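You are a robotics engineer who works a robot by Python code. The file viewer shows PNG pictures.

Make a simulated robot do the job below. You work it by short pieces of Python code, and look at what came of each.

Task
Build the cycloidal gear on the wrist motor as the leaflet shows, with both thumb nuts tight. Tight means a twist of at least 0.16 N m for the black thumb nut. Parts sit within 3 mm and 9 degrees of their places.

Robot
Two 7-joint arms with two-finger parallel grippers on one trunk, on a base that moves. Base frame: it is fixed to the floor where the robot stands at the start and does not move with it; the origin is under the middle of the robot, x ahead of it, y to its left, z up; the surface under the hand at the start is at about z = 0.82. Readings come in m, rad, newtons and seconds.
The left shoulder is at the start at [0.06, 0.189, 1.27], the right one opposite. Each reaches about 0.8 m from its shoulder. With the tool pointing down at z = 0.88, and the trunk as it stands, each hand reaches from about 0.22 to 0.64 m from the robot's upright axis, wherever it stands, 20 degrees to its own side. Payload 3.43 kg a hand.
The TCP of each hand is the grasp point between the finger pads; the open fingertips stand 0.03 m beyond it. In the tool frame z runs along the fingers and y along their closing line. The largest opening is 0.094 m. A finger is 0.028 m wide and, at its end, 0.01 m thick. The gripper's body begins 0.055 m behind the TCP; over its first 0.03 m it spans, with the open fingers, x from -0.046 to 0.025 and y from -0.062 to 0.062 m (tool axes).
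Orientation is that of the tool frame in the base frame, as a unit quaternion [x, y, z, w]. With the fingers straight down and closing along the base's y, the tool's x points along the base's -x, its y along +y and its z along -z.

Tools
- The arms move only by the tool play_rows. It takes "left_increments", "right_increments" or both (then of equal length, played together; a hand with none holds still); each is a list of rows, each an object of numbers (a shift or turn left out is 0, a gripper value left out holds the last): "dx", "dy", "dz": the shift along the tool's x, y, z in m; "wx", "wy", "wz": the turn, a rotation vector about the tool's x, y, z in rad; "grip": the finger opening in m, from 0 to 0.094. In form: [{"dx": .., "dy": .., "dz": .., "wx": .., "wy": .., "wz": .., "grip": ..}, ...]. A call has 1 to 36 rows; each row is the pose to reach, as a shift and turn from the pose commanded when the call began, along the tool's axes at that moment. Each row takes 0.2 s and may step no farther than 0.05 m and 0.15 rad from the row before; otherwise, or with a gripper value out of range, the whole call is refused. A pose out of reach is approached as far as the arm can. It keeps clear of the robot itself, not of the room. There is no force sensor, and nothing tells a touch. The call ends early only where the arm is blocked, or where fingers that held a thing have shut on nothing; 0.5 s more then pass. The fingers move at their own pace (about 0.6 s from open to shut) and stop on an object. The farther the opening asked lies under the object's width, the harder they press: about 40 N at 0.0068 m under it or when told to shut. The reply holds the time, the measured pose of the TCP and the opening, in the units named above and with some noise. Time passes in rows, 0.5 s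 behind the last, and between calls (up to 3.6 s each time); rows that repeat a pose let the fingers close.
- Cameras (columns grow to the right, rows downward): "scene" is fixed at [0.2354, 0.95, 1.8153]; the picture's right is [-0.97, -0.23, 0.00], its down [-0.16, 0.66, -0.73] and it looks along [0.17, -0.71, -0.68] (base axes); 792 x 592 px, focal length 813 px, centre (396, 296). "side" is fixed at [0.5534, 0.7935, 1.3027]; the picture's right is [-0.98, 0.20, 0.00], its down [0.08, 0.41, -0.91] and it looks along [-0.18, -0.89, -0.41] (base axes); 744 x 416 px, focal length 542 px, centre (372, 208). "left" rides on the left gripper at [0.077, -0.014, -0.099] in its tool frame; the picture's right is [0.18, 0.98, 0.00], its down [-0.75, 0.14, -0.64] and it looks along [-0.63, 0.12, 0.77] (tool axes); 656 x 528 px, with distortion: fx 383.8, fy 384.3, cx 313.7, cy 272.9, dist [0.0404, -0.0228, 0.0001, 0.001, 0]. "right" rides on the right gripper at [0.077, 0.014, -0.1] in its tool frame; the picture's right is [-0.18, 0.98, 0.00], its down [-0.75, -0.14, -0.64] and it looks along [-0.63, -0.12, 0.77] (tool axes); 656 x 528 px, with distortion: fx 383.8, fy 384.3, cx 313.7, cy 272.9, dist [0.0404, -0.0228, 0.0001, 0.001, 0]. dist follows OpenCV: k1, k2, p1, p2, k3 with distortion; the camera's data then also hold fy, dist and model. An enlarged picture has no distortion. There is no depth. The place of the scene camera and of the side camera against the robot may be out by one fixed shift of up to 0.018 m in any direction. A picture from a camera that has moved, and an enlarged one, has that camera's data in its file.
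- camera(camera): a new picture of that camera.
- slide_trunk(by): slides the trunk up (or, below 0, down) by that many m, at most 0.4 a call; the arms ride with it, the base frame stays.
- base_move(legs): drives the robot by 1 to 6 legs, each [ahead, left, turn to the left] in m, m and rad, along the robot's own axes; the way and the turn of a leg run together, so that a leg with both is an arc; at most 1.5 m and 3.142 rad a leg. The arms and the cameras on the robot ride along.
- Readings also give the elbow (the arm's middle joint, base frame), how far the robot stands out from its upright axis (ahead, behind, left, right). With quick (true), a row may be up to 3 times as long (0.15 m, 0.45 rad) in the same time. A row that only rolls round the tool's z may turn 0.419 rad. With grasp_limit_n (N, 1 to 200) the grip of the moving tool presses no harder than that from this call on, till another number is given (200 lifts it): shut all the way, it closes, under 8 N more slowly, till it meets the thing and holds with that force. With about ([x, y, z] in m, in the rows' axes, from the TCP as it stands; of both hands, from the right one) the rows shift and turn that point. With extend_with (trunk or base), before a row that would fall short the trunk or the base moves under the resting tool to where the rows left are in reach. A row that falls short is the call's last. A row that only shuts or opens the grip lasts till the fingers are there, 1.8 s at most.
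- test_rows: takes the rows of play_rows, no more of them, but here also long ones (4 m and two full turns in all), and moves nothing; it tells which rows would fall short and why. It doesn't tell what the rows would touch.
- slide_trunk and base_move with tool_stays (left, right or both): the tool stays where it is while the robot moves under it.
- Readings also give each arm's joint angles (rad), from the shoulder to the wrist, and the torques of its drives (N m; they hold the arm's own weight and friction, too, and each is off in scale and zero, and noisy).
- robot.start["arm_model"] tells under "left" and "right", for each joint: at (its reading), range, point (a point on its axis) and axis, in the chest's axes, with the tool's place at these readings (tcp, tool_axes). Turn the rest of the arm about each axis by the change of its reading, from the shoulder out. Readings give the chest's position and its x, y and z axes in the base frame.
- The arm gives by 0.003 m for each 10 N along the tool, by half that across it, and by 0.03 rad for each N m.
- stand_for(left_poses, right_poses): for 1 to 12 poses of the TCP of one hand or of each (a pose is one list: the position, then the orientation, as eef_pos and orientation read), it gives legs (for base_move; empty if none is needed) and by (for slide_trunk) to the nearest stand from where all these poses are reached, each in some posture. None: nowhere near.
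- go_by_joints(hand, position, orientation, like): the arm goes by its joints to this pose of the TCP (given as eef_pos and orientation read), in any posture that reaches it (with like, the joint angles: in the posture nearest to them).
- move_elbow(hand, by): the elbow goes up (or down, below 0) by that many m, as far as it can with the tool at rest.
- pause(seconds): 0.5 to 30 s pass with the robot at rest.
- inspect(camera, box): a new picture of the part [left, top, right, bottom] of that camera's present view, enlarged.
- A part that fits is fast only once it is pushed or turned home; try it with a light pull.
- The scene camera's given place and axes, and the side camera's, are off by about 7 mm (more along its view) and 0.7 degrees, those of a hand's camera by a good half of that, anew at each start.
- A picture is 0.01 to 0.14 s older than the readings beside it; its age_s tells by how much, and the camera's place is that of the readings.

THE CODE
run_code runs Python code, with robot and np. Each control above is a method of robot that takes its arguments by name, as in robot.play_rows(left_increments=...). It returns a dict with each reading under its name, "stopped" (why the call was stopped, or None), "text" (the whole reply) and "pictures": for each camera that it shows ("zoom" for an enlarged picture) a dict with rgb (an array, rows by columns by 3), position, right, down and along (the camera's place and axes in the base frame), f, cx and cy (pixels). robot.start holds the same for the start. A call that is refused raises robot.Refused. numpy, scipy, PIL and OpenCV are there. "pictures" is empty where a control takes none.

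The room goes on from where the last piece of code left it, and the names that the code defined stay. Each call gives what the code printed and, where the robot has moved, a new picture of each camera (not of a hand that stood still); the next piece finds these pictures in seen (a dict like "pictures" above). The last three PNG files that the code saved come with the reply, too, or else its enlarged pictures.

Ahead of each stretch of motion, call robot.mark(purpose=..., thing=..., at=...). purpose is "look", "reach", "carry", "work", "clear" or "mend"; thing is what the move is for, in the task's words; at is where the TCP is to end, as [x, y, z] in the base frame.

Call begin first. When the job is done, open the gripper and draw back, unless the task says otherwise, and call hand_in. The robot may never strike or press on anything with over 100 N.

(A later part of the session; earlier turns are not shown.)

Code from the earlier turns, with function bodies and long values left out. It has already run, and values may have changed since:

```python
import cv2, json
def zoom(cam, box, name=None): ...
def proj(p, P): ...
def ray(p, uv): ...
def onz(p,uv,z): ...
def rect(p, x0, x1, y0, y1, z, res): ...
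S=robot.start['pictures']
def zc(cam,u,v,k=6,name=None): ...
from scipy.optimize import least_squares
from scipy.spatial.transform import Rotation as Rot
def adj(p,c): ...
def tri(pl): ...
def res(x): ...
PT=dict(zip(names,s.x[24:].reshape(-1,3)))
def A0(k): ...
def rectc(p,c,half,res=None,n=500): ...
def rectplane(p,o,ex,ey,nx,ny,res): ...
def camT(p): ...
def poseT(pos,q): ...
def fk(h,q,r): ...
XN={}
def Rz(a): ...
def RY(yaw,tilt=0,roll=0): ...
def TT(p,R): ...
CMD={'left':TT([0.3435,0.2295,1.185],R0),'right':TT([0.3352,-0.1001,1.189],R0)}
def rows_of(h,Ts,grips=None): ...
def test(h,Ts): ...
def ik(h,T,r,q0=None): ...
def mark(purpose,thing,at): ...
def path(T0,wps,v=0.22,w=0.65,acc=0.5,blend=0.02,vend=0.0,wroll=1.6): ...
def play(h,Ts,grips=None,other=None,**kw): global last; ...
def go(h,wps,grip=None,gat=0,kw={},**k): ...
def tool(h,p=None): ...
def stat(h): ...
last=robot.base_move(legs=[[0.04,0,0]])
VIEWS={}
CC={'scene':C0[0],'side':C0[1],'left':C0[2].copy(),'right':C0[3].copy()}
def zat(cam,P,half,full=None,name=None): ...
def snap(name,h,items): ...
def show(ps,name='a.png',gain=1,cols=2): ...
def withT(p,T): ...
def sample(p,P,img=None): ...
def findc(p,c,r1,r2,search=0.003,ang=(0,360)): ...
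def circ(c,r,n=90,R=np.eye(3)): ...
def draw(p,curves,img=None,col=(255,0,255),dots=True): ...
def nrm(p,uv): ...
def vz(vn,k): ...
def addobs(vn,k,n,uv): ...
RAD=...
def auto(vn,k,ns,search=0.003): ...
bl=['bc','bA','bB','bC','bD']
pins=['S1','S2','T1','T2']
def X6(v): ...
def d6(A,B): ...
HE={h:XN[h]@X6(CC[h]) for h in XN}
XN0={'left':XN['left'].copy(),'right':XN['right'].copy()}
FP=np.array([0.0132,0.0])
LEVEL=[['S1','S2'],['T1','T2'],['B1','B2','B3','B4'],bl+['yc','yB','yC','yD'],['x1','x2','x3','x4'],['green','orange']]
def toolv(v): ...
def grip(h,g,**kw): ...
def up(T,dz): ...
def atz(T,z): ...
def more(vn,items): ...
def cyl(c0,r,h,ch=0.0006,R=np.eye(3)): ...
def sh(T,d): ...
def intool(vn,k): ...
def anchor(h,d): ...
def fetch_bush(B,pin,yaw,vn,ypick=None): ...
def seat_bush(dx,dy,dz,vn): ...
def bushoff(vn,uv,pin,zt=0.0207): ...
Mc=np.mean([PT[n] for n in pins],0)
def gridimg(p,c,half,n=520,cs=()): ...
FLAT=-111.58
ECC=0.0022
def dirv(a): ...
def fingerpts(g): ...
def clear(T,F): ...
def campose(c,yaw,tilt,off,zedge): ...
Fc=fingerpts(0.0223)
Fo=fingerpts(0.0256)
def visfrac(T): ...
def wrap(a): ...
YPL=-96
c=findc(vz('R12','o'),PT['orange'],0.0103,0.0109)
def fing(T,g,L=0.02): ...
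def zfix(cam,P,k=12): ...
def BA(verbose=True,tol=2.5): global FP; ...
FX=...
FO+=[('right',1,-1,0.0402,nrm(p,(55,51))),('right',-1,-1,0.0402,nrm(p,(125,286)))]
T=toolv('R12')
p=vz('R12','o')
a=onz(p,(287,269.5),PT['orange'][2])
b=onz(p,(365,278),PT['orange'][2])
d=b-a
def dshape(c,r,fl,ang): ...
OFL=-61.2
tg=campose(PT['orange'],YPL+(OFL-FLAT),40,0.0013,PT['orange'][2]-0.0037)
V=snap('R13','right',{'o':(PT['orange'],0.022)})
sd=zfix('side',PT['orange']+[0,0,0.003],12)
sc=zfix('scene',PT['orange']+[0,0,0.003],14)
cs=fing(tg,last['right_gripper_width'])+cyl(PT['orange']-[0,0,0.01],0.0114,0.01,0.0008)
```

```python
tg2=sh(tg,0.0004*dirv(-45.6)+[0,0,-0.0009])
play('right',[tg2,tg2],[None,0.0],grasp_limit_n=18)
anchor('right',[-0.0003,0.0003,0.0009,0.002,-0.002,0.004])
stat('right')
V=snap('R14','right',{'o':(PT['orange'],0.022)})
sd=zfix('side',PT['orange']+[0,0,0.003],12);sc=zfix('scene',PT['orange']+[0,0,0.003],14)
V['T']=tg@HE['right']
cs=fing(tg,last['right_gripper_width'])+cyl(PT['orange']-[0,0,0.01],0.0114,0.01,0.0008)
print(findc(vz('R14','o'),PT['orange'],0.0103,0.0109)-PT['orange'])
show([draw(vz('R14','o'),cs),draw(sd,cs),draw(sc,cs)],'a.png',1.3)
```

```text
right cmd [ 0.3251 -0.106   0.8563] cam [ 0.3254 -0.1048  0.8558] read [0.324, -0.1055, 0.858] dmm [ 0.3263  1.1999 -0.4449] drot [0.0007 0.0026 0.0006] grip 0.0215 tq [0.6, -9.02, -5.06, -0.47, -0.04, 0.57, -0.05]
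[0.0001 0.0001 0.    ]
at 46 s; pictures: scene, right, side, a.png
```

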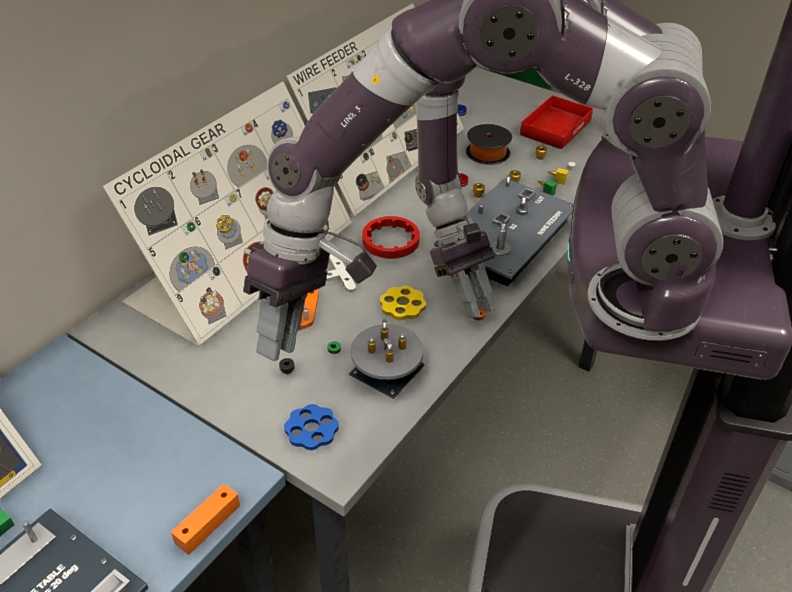

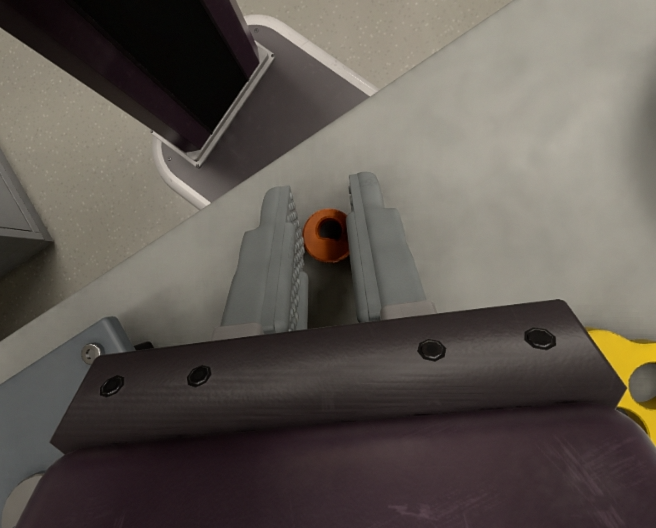

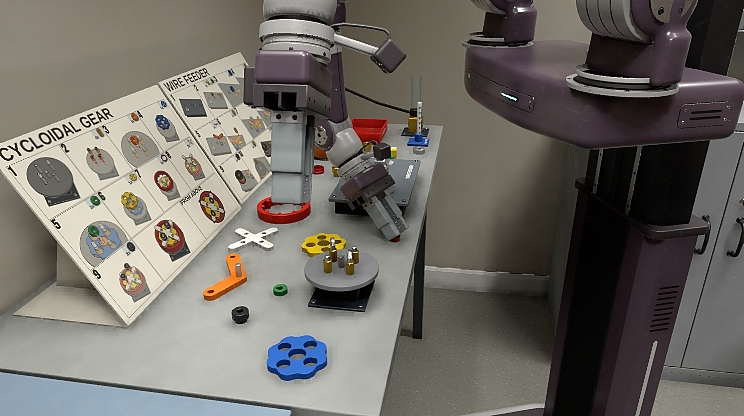

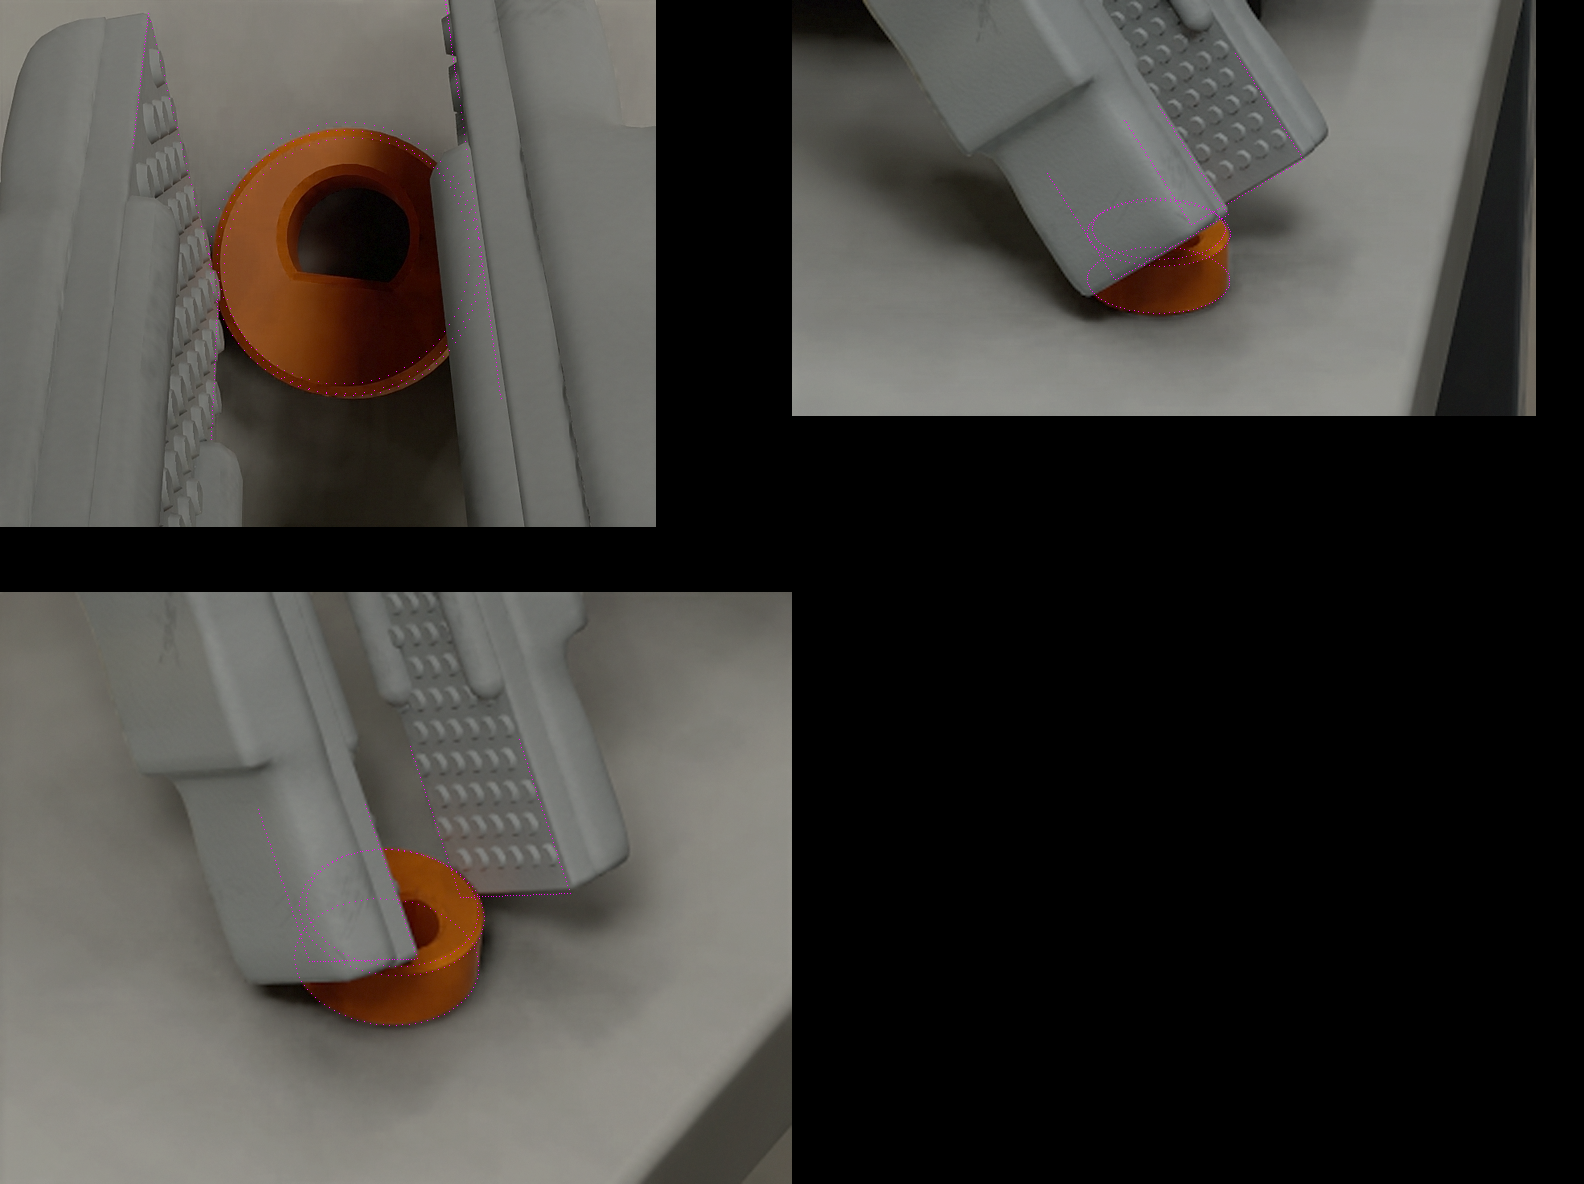

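```python
CAMH=np.linalg.inv(up(tg,0.0003))@TT(PT['orange'],Rz(OFL))   # cam (top centre) in the tool frame
SHT=Mc[2]+0.020
def camgoal(zb,sgn=1): return TT((Mc+sgn*ECC*dirv(FLAT))*[1,1,0]+[0,0,zb+0.01],Rz(FLAT))
hv=camgoal(SHT+0.009)@np.linalg.inv(CAMH)
Ts=path(CMD['right'],[atz(CMD['right'],hv[2,3]+0.024),up(hv,0.024),hv],v=0.16,blend=0.035,acc=0.35)
print(test('right',Ts),min(clear(T,Fc).min() for T in Ts))
mark('carry','orange cam',hv[:3,3])
play('right',Ts)
stat('right');print(last['right_joint angles'])
V=snap('R15','right',{'o':(Mc+[0,0,0.037],0.018),'m':(Mc+[0,0,0.03],0.04)})
sd=zfix('side',Mc+[0,0,0.03],10);sc=zfix('scene',Mc+[0,0,0.03],13)
show([V['z']['o'],V['z']['m'],sd,sc],'a.png',1.3)
```

```text
every row is in reach 0.007258575202294893
right cmd [0.4408 0.052  0.9353] cam [0.4394 0.0534 0.9359] read [0.4407, 0.0525, 0.9356] dmm [-1.415   1.402   0.5932] drot [-0.0016  0.006  -0.0025] grip 0.022 tq [-0.26, -9.81, -6.86, -2.09, 0.13, 0.77, -0.11]
[-0.326, 0.819, 0.646, 1.562, 1.864, 0.654, 0.178]
at 50 s; pictures: scene, right, side, a.png
```

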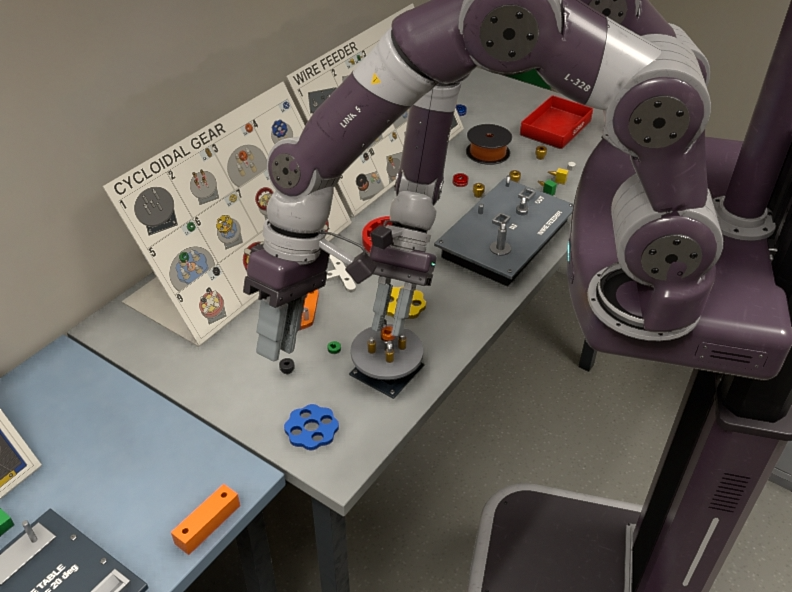

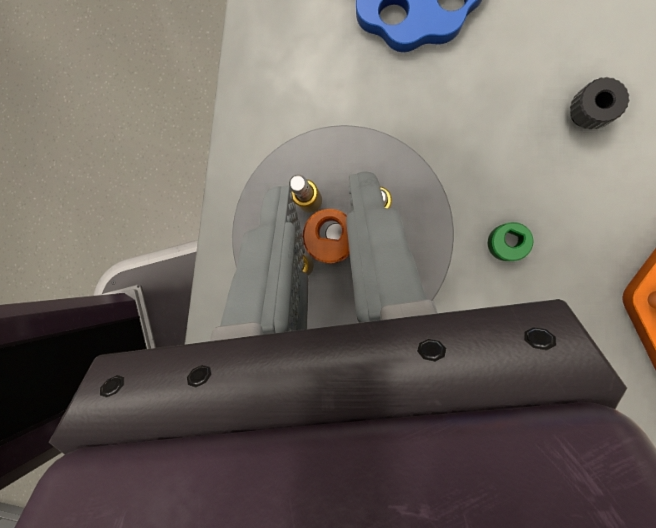

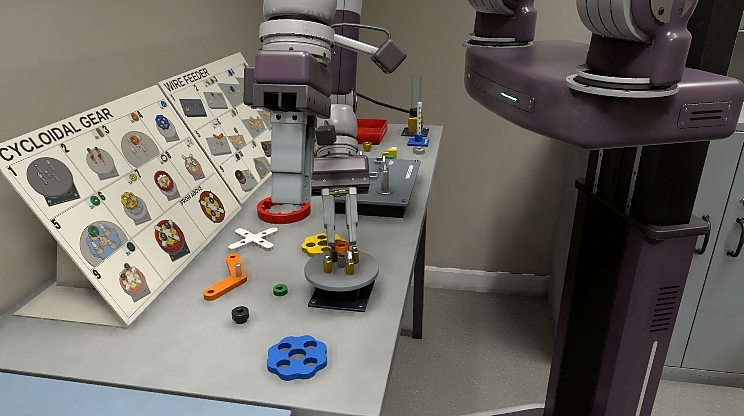

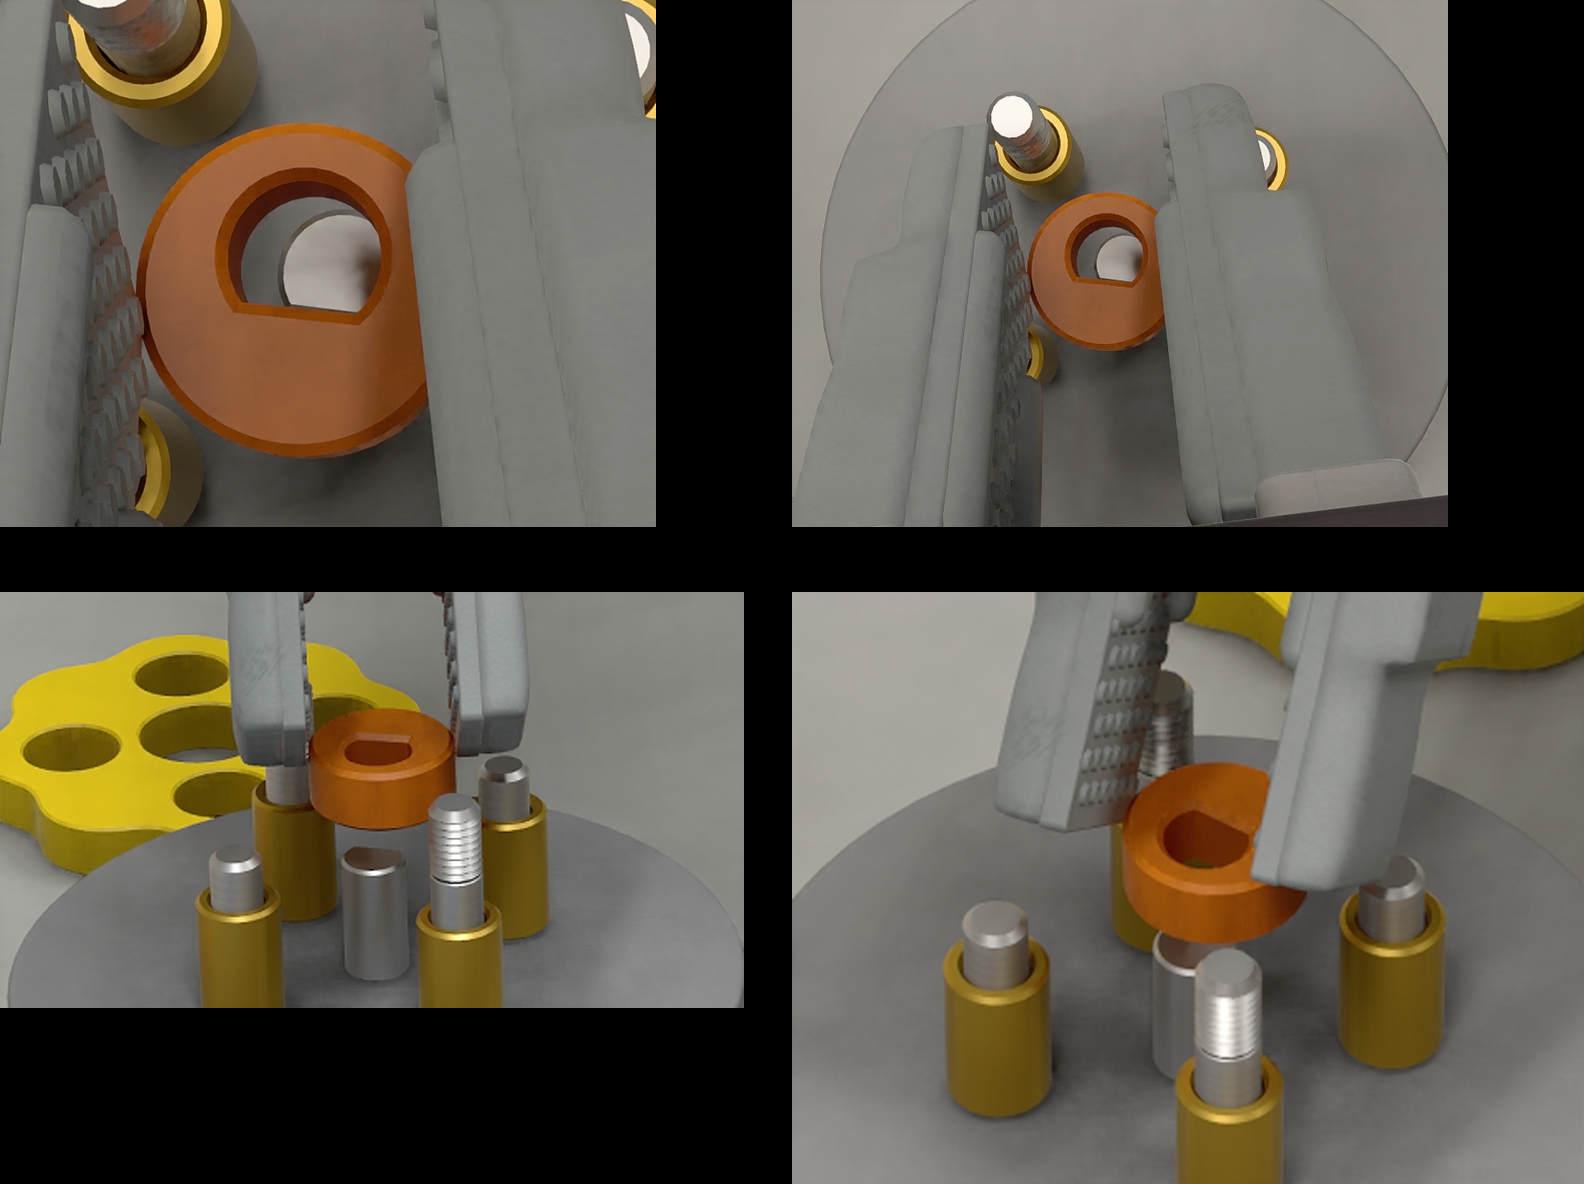

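```python
more('R15',{'g':(PT['green'],0.02),'n':(PT['nut'],0.022),'bl':(PT['bB'],0.025)})
RAD['g']=(0.0103,0.0109);RAD['n']=(0.0048,0.0056)
PT['sh']=Mc+[0,0,0.02]
for v in('L6','L7','L10'):
    q=vz(v,'sh');c=findc(q,PT['sh'],0.0043,0.0047,0.001,ang=(-50,190));addobs(v,'sh','sh',proj(q,c));print(c-PT['sh'])
ims=[auto('R15','m',['T1']),auto('R15','g',['green']),auto('R15','n',['nut']),auto('R15','bl',['bB']),auto('L10','n',['nut']),auto('L8','n',['nut'])]
BA()
T=toolv('R15');print(d6(T,CMD['right']),PT['sh']-Mc,PT['nut'])
def tf(T,cs): return [c@T[:3,:3].T+T[:3,3] for c in cs]
def cammodel(sgn=1):
    e=np.array([-sgn*ECC,0,0])
    return cyl(np.array([0,0,-0.01]),0.0114,0.01,0.0008)+[dshape(e,0.00605,0.00405,0),dshape(e-[0,0,0.0092],0.00525,0.00325,0)]
def shaftmodel(): return [dshape(Mc+[0,0,0.02],0.0045,0.0025,FLAT)]
Tc=T@CAMH;print(d6(Tc,camgoal(SHT)))
cs=tf(Tc,cammodel())+shaftmodel()+fing(T,0.022)
sd=withT(sd,VIEWS['S0']['T']);sc=withT(sc,VIEWS['C0']['T'])
show([draw(vz('R15','o'),cs,col=(0,255,255)),draw(sd,cs,col=(0,255,255)),draw(sc,cs,col=(0,255,255)),ims[2]],'a.png',1.3)
```

```text
[0. 0. 0.]
[ 0.0002 -0.0002  0.    ]
[ 0.0001 -0.      0.    ]
R15 T1 [-0.0632  0.9952]
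R15 green [-0.5267  0.8896]
R15 nut [-0.7958  0.4041]
R15 bB [-0.468   0.7261]
L10 nut [ 0.3521 -0.0882]
L8 nut [ 0.3702 -0.2014]
rms 0.6599258491286273 FP [0.0135 0.0008] Mc [0.4425 0.0638 0.8692]
('S0', 'sc1') [-1.3413 -2.542 ]
('L7', 'S2') [-2.6688  0.6901]
('R12', 'S0', -1, -1) [-2.5863 -0.4142]
left [ 0.0777 -0.013  -0.1036] [ 0.0021  0.0026 -0.0038  0.001   0.0043 -0.0081]
right [ 0.0807  0.0115 -0.1071] [-0.0029  0.0025 -0.0075  0.0005 -0.0038 -0.0039]
[-0.0015  0.0005  0.0008 -0.0028  0.0037 -0.0009] [ 0.0001 -0.      0.0198] [0.5997 0.1028 0.8376]
[-0.0014  0.0004  0.0098 -0.0028  0.0037 -0.0009]
at 50 s; pictures: a.png
```

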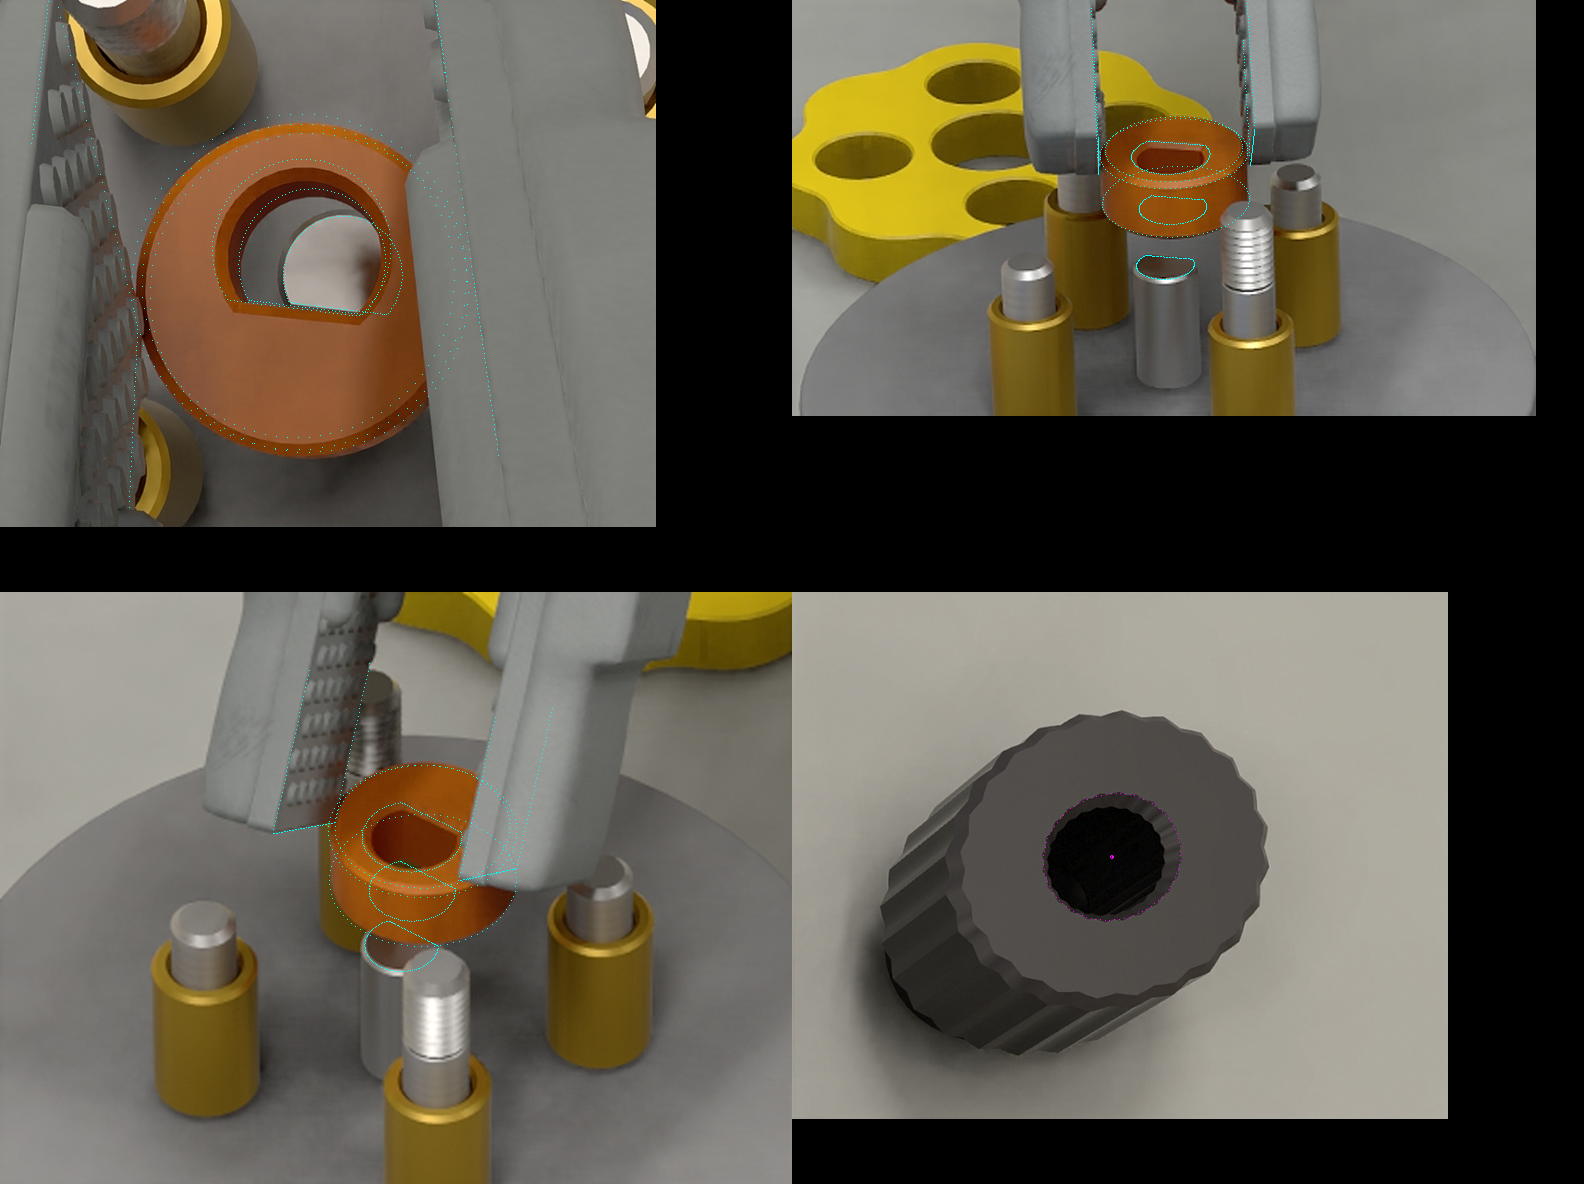

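```python
SHT=PT['sh'][2]
def camfix(vn,T,Tc,ang=(0,360)):
    c=findc(vz(vn,'o'),Tc[:3,3],0.0104,0.0108,0.002,ang=ang);print('cam shift',(c-Tc[:3,3])*1000);return TT(c,Tc[:3,:3])
Tc=camfix('R15',T,Tc,(50,310));CAMH=np.linalg.inv(T)@Tc
CMD['right']=T.copy()
tg=camgoal(SHT+0.001)@np.linalg.inv(CAMH)
tg=TT(tg[:3,3],T[:3,:3]);tg[:3,3]+=camgoal(SHT+0.001)[:3,3]-(tg@CAMH)[:3,3]
print(d6(tg,T),[clear(up(tg,-d),Fc)*1000 for d in(0.002,0.003,0.004)],clear(up(tg,-0.003),Fo)*1000)
mark('carry','orange cam',tg[:3,3])
go('right',[up(tg,0.004),tg],v=0.02,blend=0.002)
def pnp(vn,T0=None,sp=0.0007,sr=0.002):
    V=VIEWS[vn];h=V['h'];T0=CMD[h] if T0 is None else T0
    pr=[poseT(V['read'][h+'_eef_pos'],V['read'][h+'_orientation']),tool(h,V['full'])]
    def f(x):
        Tt=T0@X6(x);T=Tt@HE[h];r=[x/([sp]*3+[sr]*3)]+[d6(Tt,q)/([0.0012]*3+[0.0025]*3) for q in pr]
        for n,o in V['obs'].items():
            c=(PT[n]-T[:3,3])@T[:3,:3];r.append((c[:2]/c[2]-o[:2])*c[2]/0.00008)
        return np.concatenate(r)
    s=least_squares(f,np.zeros(6),x_scale=0.001,loss='soft_l1',f_scale=2);V['T']=T0@X6(s.x)@HE[h]
    print('pnp',d6(T0@X6(s.x),CMD[h])*1000,'res',np.round(s.fun[18:],1));return T0@X6(s.x)
V=snap('R16','right',{'o':(Mc+[0,0,0.03],0.018),'m':(PT['T1'],0.015),'g':(PT['green'],0.02),'n':(PT['nut'],0.022)});V['T']=CMD['right']@HE['right']
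auto('R16','m',['T1']);auto('R16','g',['green']);auto('R16','n',['nut'])
T=pnp('R16');Tc=camfix('R16',T,T@CAMH,(50,310));print(d6(Tc,camgoal(SHT))*1000)
sd=zfix('side',Mc+[0,0,0.025],12);sc=zfix('scene',Mc+[0,0,0.025],14)
cs=tf(Tc,cammodel())+shaftmodel()+fing(T,0.022)
show([draw(vz('R16','o'),cs,col=(0,255,255)),draw(sd,cs,col=(0,255,255)),draw(sc,cs,col=(0,255,255))],'a.png',1.3)
```

```text
cam shift [ 0.0849 -0.2125  0.    ]
[ 0.0013 -0.0002 -0.0086  0.     -0.      0.    ] [array([1.6857, 4.4894, 1.4056, 1.0811]), array([1.0817, 3.7361, 0.6927, 0.5052]), array([ 0.4361,  3.0125, -0.0768, -0.1461])] [1.0894 3.7332 0.8595 0.4875]
R16 T1 [ 0.2114 -0.2704]
R16 green [ 0.0728 -0.1672]
R16 nut [-0.1227 -0.3912]
pnp [-0.1596  0.133   0.468   0.384   0.2263  0.4417] res [ 0.3 -0.1 -0.7  0.6  0.2 -0.5]
cam shift [ 0.1137 -0.075   0.    ]
[-0.0564  0.0691  1.4715 -2.3776  3.9231 -0.483 ]
at 51 s; pictures: scene, right, side, a.png
```

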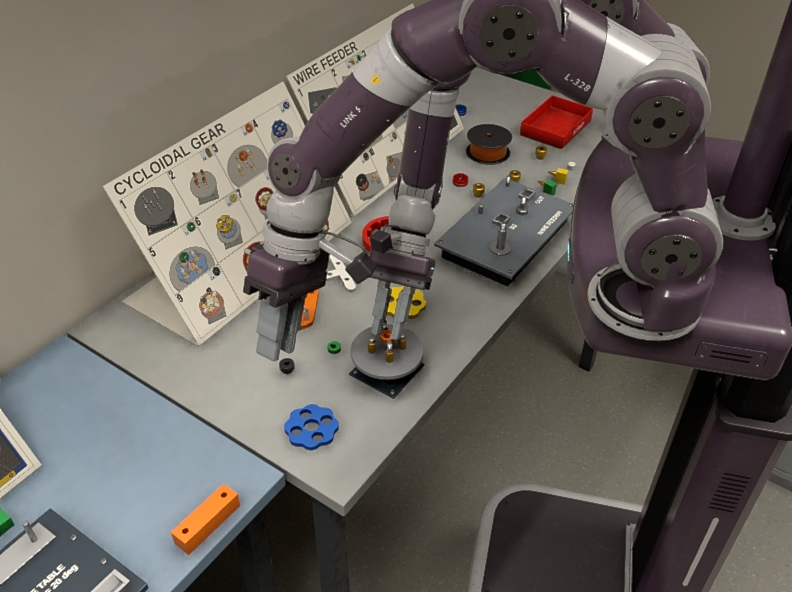

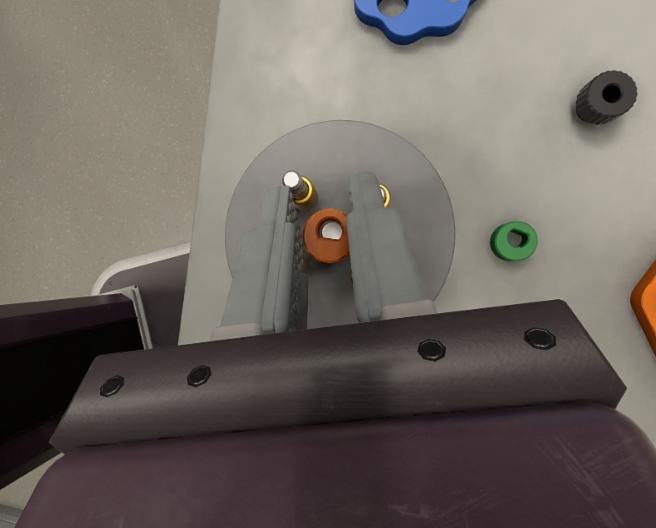

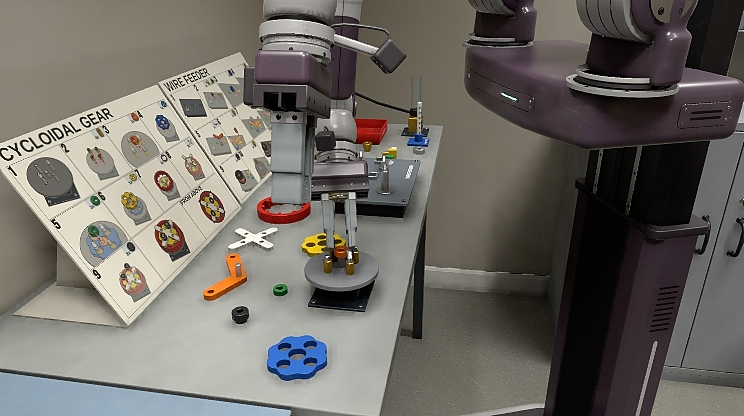

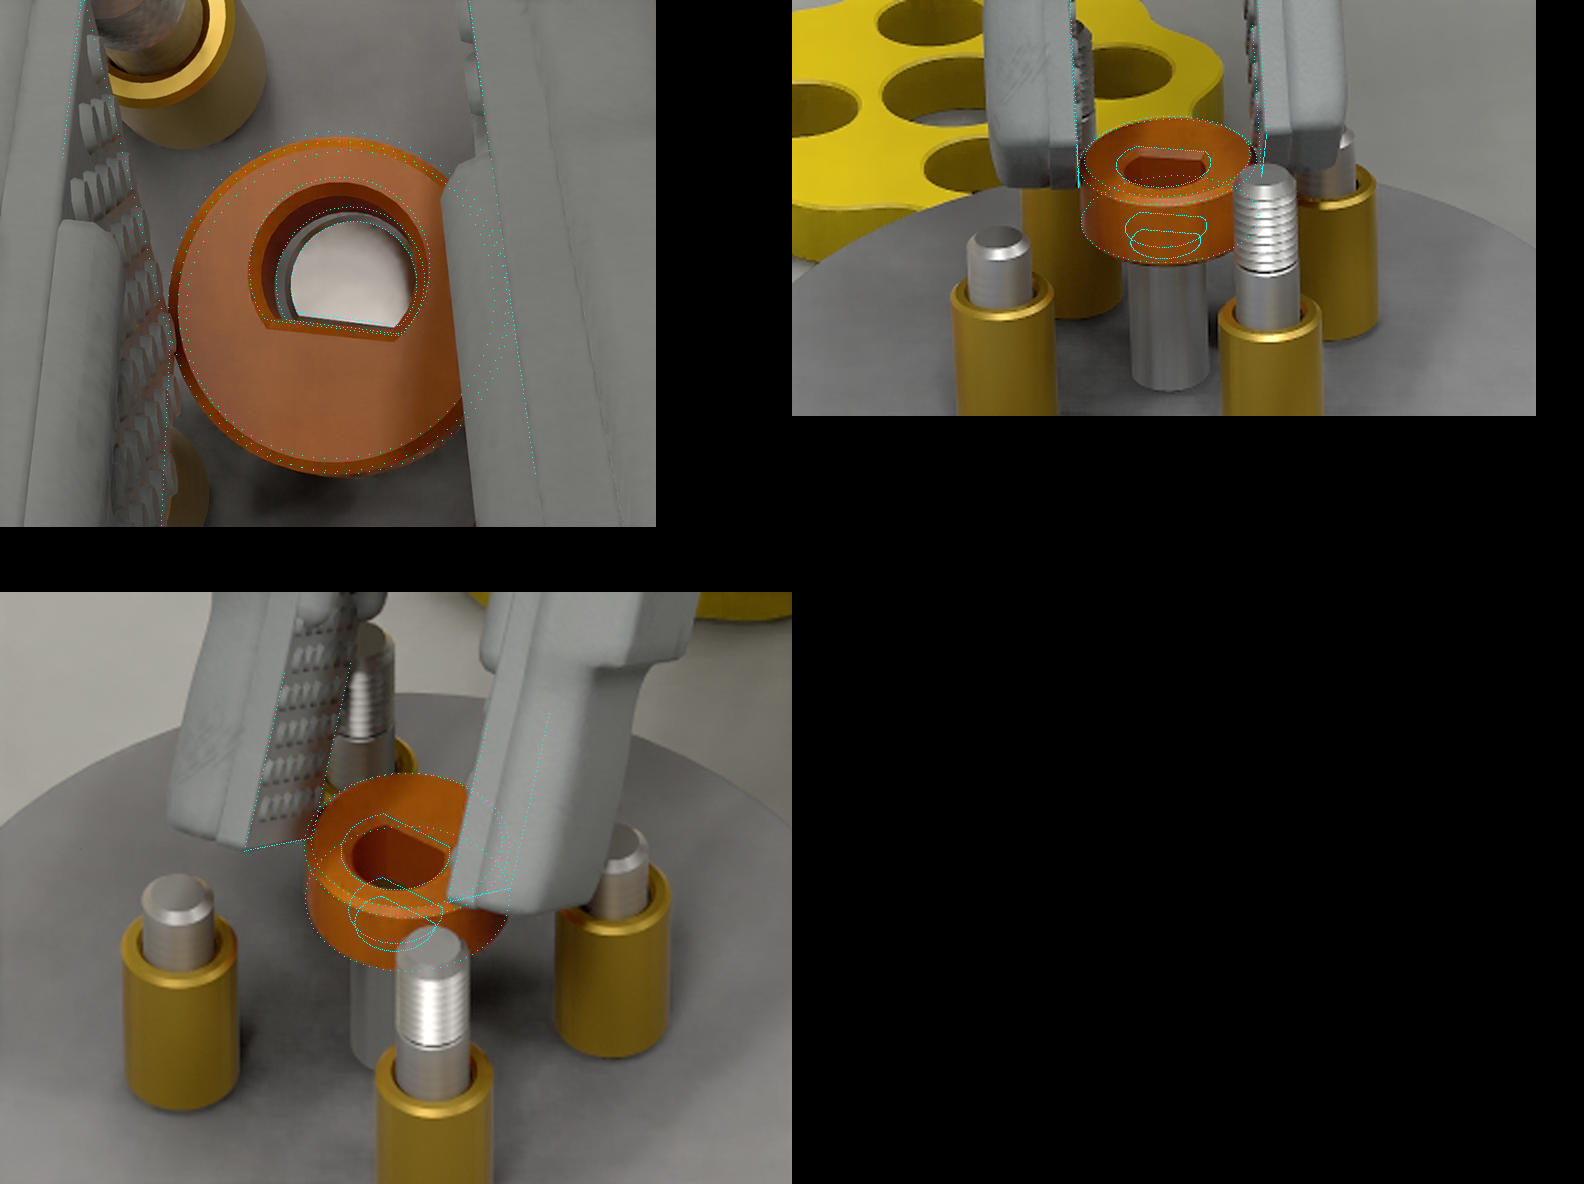

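```python
tg=up(CMD['right'],-0.0037)
mark('carry','orange cam',tg[:3,3])
go('right',[tg],v=0.01)
stat('right')
V=snap('R17','right',{'o':(Mc+[0,0,0.028],0.018)})
mark('clear','orange cam',tg[:3,3])
grip('right',0.0258)
stat('right')
V2=snap('R18','right',{'o':(Mc+[0,0,0.028],0.018)})
sd=zfix('side',Mc+[0,0,0.018],12);sc=zfix('scene',Mc+[0,0,0.018],14)
cs=tf(camgoal(Mc[2]),cammodel())
show([V['z']['o'],V2['z']['o'],draw(sd,cs,col=(0,255,255)),draw(sc,cs,col=(0,255,255))],'a.png',1.3)
```

```text
right cmd [0.4407 0.0523 0.9239] cam [0.4413 0.0523 0.9245] read [0.4411, 0.0535, 0.9244] dmm [0.6748 0.022  0.5881] drot [ 0.0018 -0.0001  0.0015] grip 0.0217 tq [0.11, -9.63, -6.68, -2.27, 0.12, 0.84, -0.11]
right cmd [0.4407 0.0523 0.9239] cam [0.4407 0.0527 0.9244] read [0.4406, 0.0522, 0.923] dmm [0.0308 0.4512 0.5273] drot [0.002  0.0026 0.0016] grip 0.0255 tq [0.16, -9.57, -7.54, -2.34, 0.12, 0.66, -0.03]
at 52 s; pictures: scene, right, side, a.png
```

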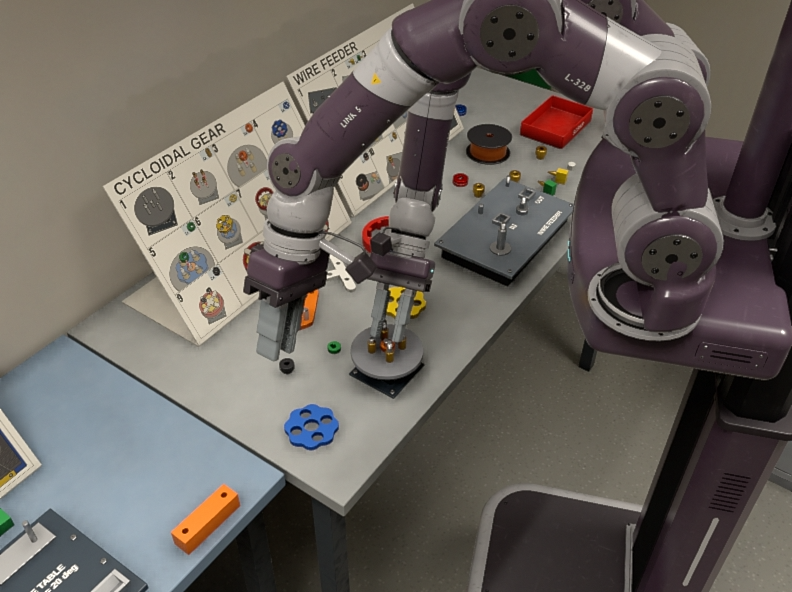

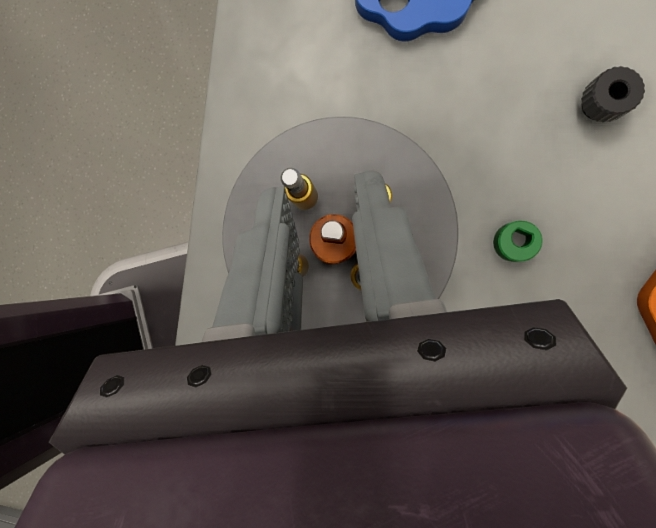

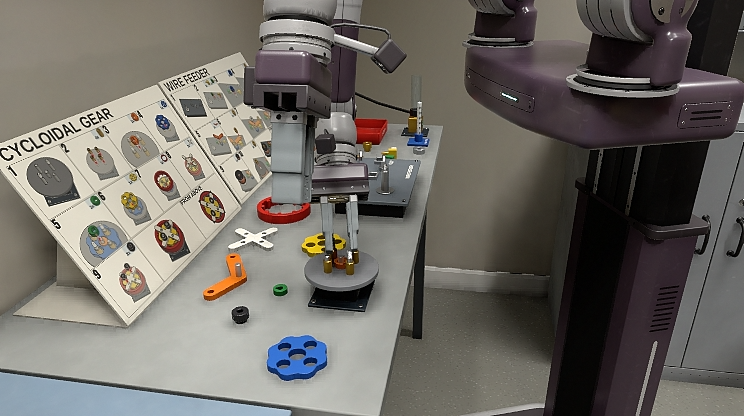

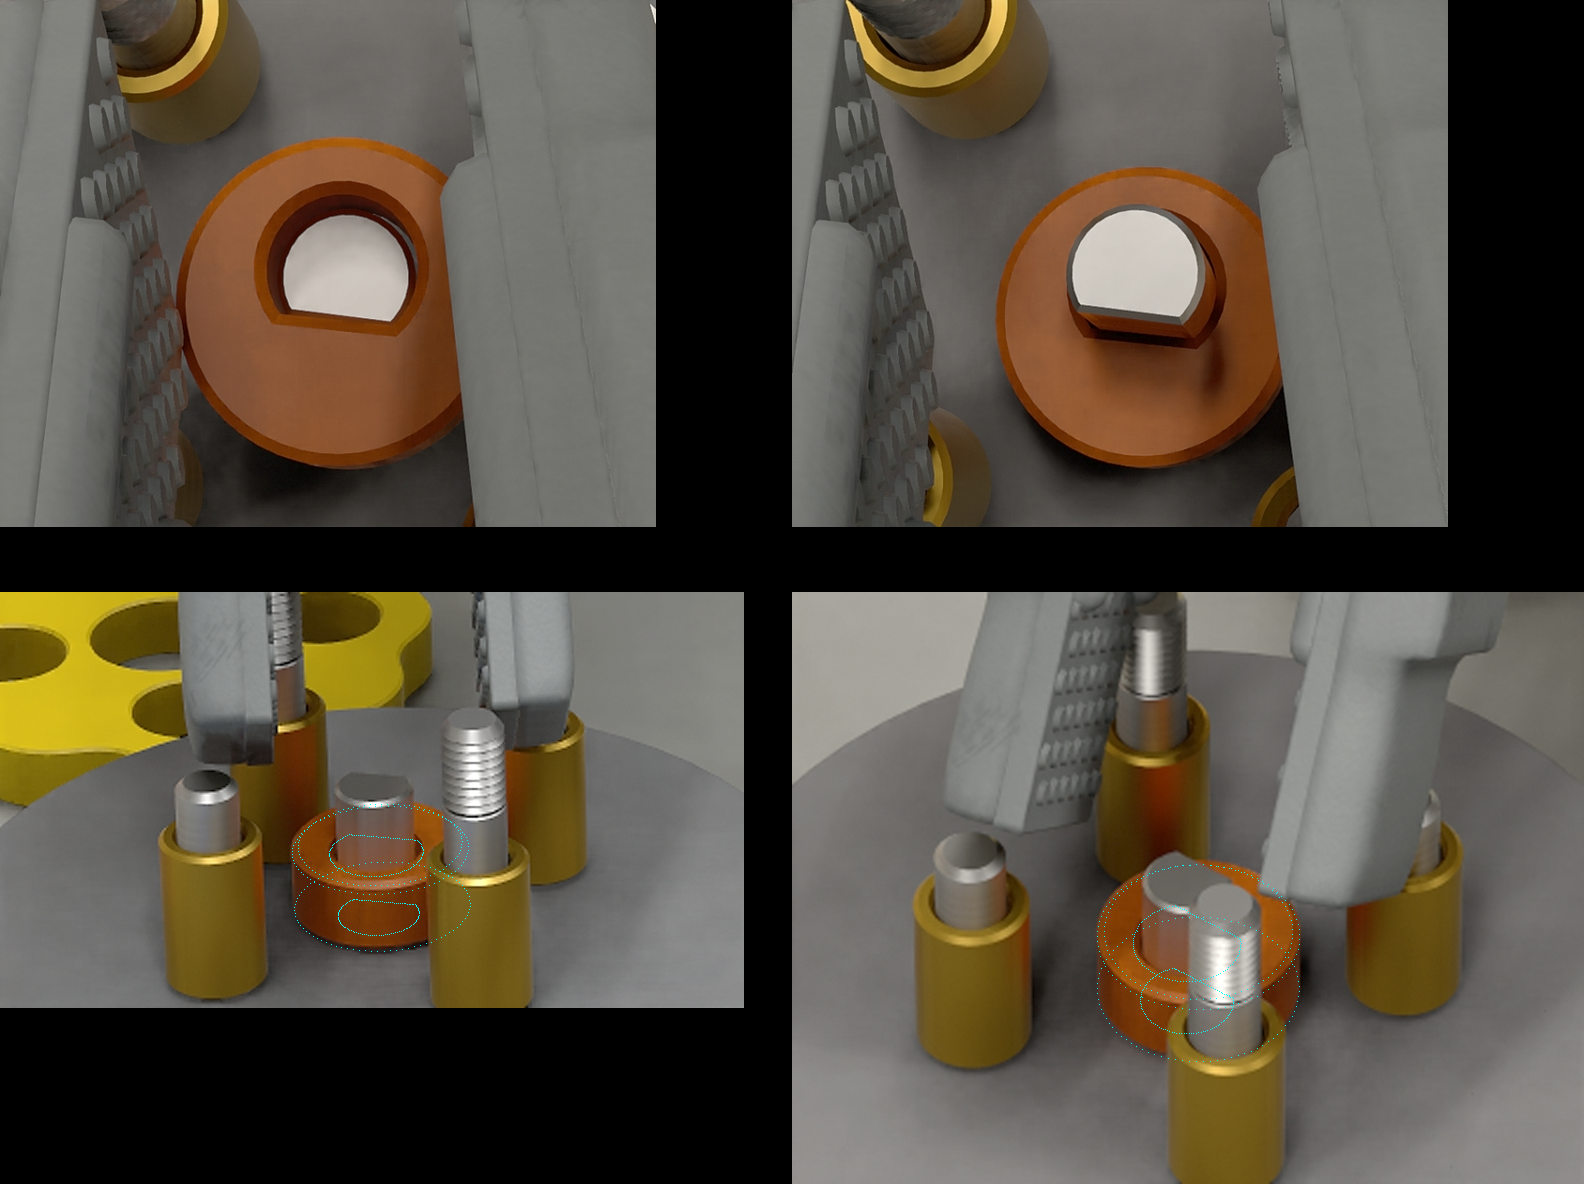

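```python
C_=vz('C0','full')
for nm,uv,z in [('spool',(488,152),0.82),('blue roller',(461,112),0.825),('scrap',(556,125),0.82),('scrap far',(575,100),0.82),('flow',(622,132),0.82),('wf far a',(512,183),0.86),('wf far b',(577,206),0.86),('far edge',(500,77),0.82)]:print(nm,onz(C_,uv,z))
show([zoom('scene',[420,50,560,170])],'a.png',1.3)
G=np.array([[0.3,-0.52,.83],[0.25,-0.5,.83],[0.2,-0.48,.83],[0.38,-0.7,.83],[0.42,-0.7,.83],[0.4,-0.73,.83],[0.25,-0.72,.83],[0.3,-0.74,.83],[0.22,-0.9,.83],[0.17,-0.87,.83],[0.5,-0.76,.83],[0.55,-0.8,.83],[0.5,-0.85,.83],[0.1,-0.72,.83]])
msk=np.ones((528,656),np.uint8)
for poly in ([(0,528),(50,440),(92,356),(560,298),(626,388),(656,470),(656,528)],[(195,345),(232,232),(255,187),(290,185),(305,335)],[(355,172),(385,170),(412,205),(455,310),(365,325)]):cv2.fillPoly(msk,[np.array(poly)],0)
out=[]
for pos in ([0.3,-0.55,1.16],[0.25,-0.62,1.16],[0.33,-0.6,1.18],[0.22,-0.55,1.2]):
    for yaw in range(-120,1,20):
        for tilt in (0,10):
            for roll in (-15,0,15):
                T=TT(pos,RY(yaw,tilt,roll));uv=proj(withT(S['right'],T@HE['right']),G)
                ok=[(5<u<650 and 5<v<520 and msk[int(v),int(u)]>0) for u,v in uv]
                if sum(ok)>=11:
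                    q,e=ik('right',T,last)
                    if e<0.1:out.append((sum(ok),pos,yaw,tilt,roll,''.join(str(int(o)) for o in ok),q))
for o_ in sorted(out,key=lambda t:-t[0])[:12]:print(o_)
# disc outline
def outline(p,c,r1=0.034,r2=0.044,n=360):
    th=np.radians(np.arange(n)*360/n);rs=np.arange(r1,r2,0.00005)
    P=c+np.stack([np.cos(th)[:,None]*rs,np.sin(th)[:,None]*rs,0*th[:,None]*rs],-1);return sample(p,P).clip(0,255).astype(np.uint8)
a=outline(vz('L1','bl'),PT['bc'],n=1080);b=outline(vz('R1','y'),PT['yc'],n=1080)
show([a.transpose(1,0,2),b.transpose(1,0,2)],'b.png',1.3,1)
ang=lambda v:np.degrees(np.arctan2(v[1],v[0]))
print([ang(PT[n]-PT['bc']) for n in bl[1:]],[ang(PT[n]-PT['yc']) for n in ('yB','yC','yD')],PT['bc'],PT['yc'],PT['B1'],PT['green'])
```

```text
spool [ 0.3824 -0.6342  0.82  ]
blue roller [ 0.4711 -0.7868  0.825 ]
scrap [ 0.2449 -0.7905  0.82  ]
scrap far [ 0.2103 -0.9228  0.82  ]
flow [ 0.0928 -0.7963  0.82  ]
wf far a [ 0.3105 -0.465   0.86  ]
wf far b [ 0.1756 -0.4164  0.86  ]
far edge [ 0.4065 -0.9972  0.82  ]
(np.int64(13), [0.3, -0.55, 1.16], -100, 0, 0, '11111110111111', array([1.0665, 0.5068, 0.0516, 1.7586, 0.0012, 0.8246, 0.678 ]))
(np.int64(12), [0.3, -0.55, 1.16], -120, 0, -15, '11111111011110', array([1.1409, 0.368 , 0.1351, 1.9193, 0.3056, 0.5244, 0.7033]))
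(np.int64(12), [0.25, -0.62, 1.16], -120, 10, -15, '11111111011110', array([1.3748, 0.6051, 0.0493, 1.6204, 0.4141, 0.8642, 0.472 ]))
(np.int64(12), [0.33, -0.6, 1.18], -120, 0, -15, '11111101101111', array([1.1259, 0.5041, 0.0834, 1.6587, 0.2334, 0.6915, 0.8037]))
(np.int64(11), [0.25, -0.62, 1.16], 0, 10, 15, '11111111111000', array([ 1.1183,  0.5252,  0.0919,  1.7076, -0.4231,  0.6959, -0.8309]))
(np.int64(11), [0.33, -0.6, 1.18], -120, 10, -15, '11111101001111', array([1.1894, 0.5835, 0.0457, 1.5809, 0.3941, 0.8664, 0.6807]))
(np.int64(11), [0.22, -0.55, 1.2], -20, 0, 15, '11010111111110', array([ 1.1548,  0.2428,  0.0857,  2.0119, -0.3064,  0.633 , -0.5732]))
(np.int64(11), [0.22, -0.55, 1.2], 0, 0, 0, '11110111110110', array([ 1.2515,  0.3663,  0.0261,  1.8658,  0.0011,  0.8835, -1.2522]))
[np.float64(-50.306429724970215), np.float64(-140.36833256920815), np.float64(129.46692564670298), np.float64(39.62054248807846)] [np.float64(91.96896503957964), np.float64(2.0364064747065567), np.float64(-87.7141615577814)] [0.5245 0.2078 0.8291] [ 0.453  -0.0964  0.8291] [0.4163 0.1803 0.8403] [0.5394 0.0392 0.8294]
at 52 s; pictures: a.png, b.png
```

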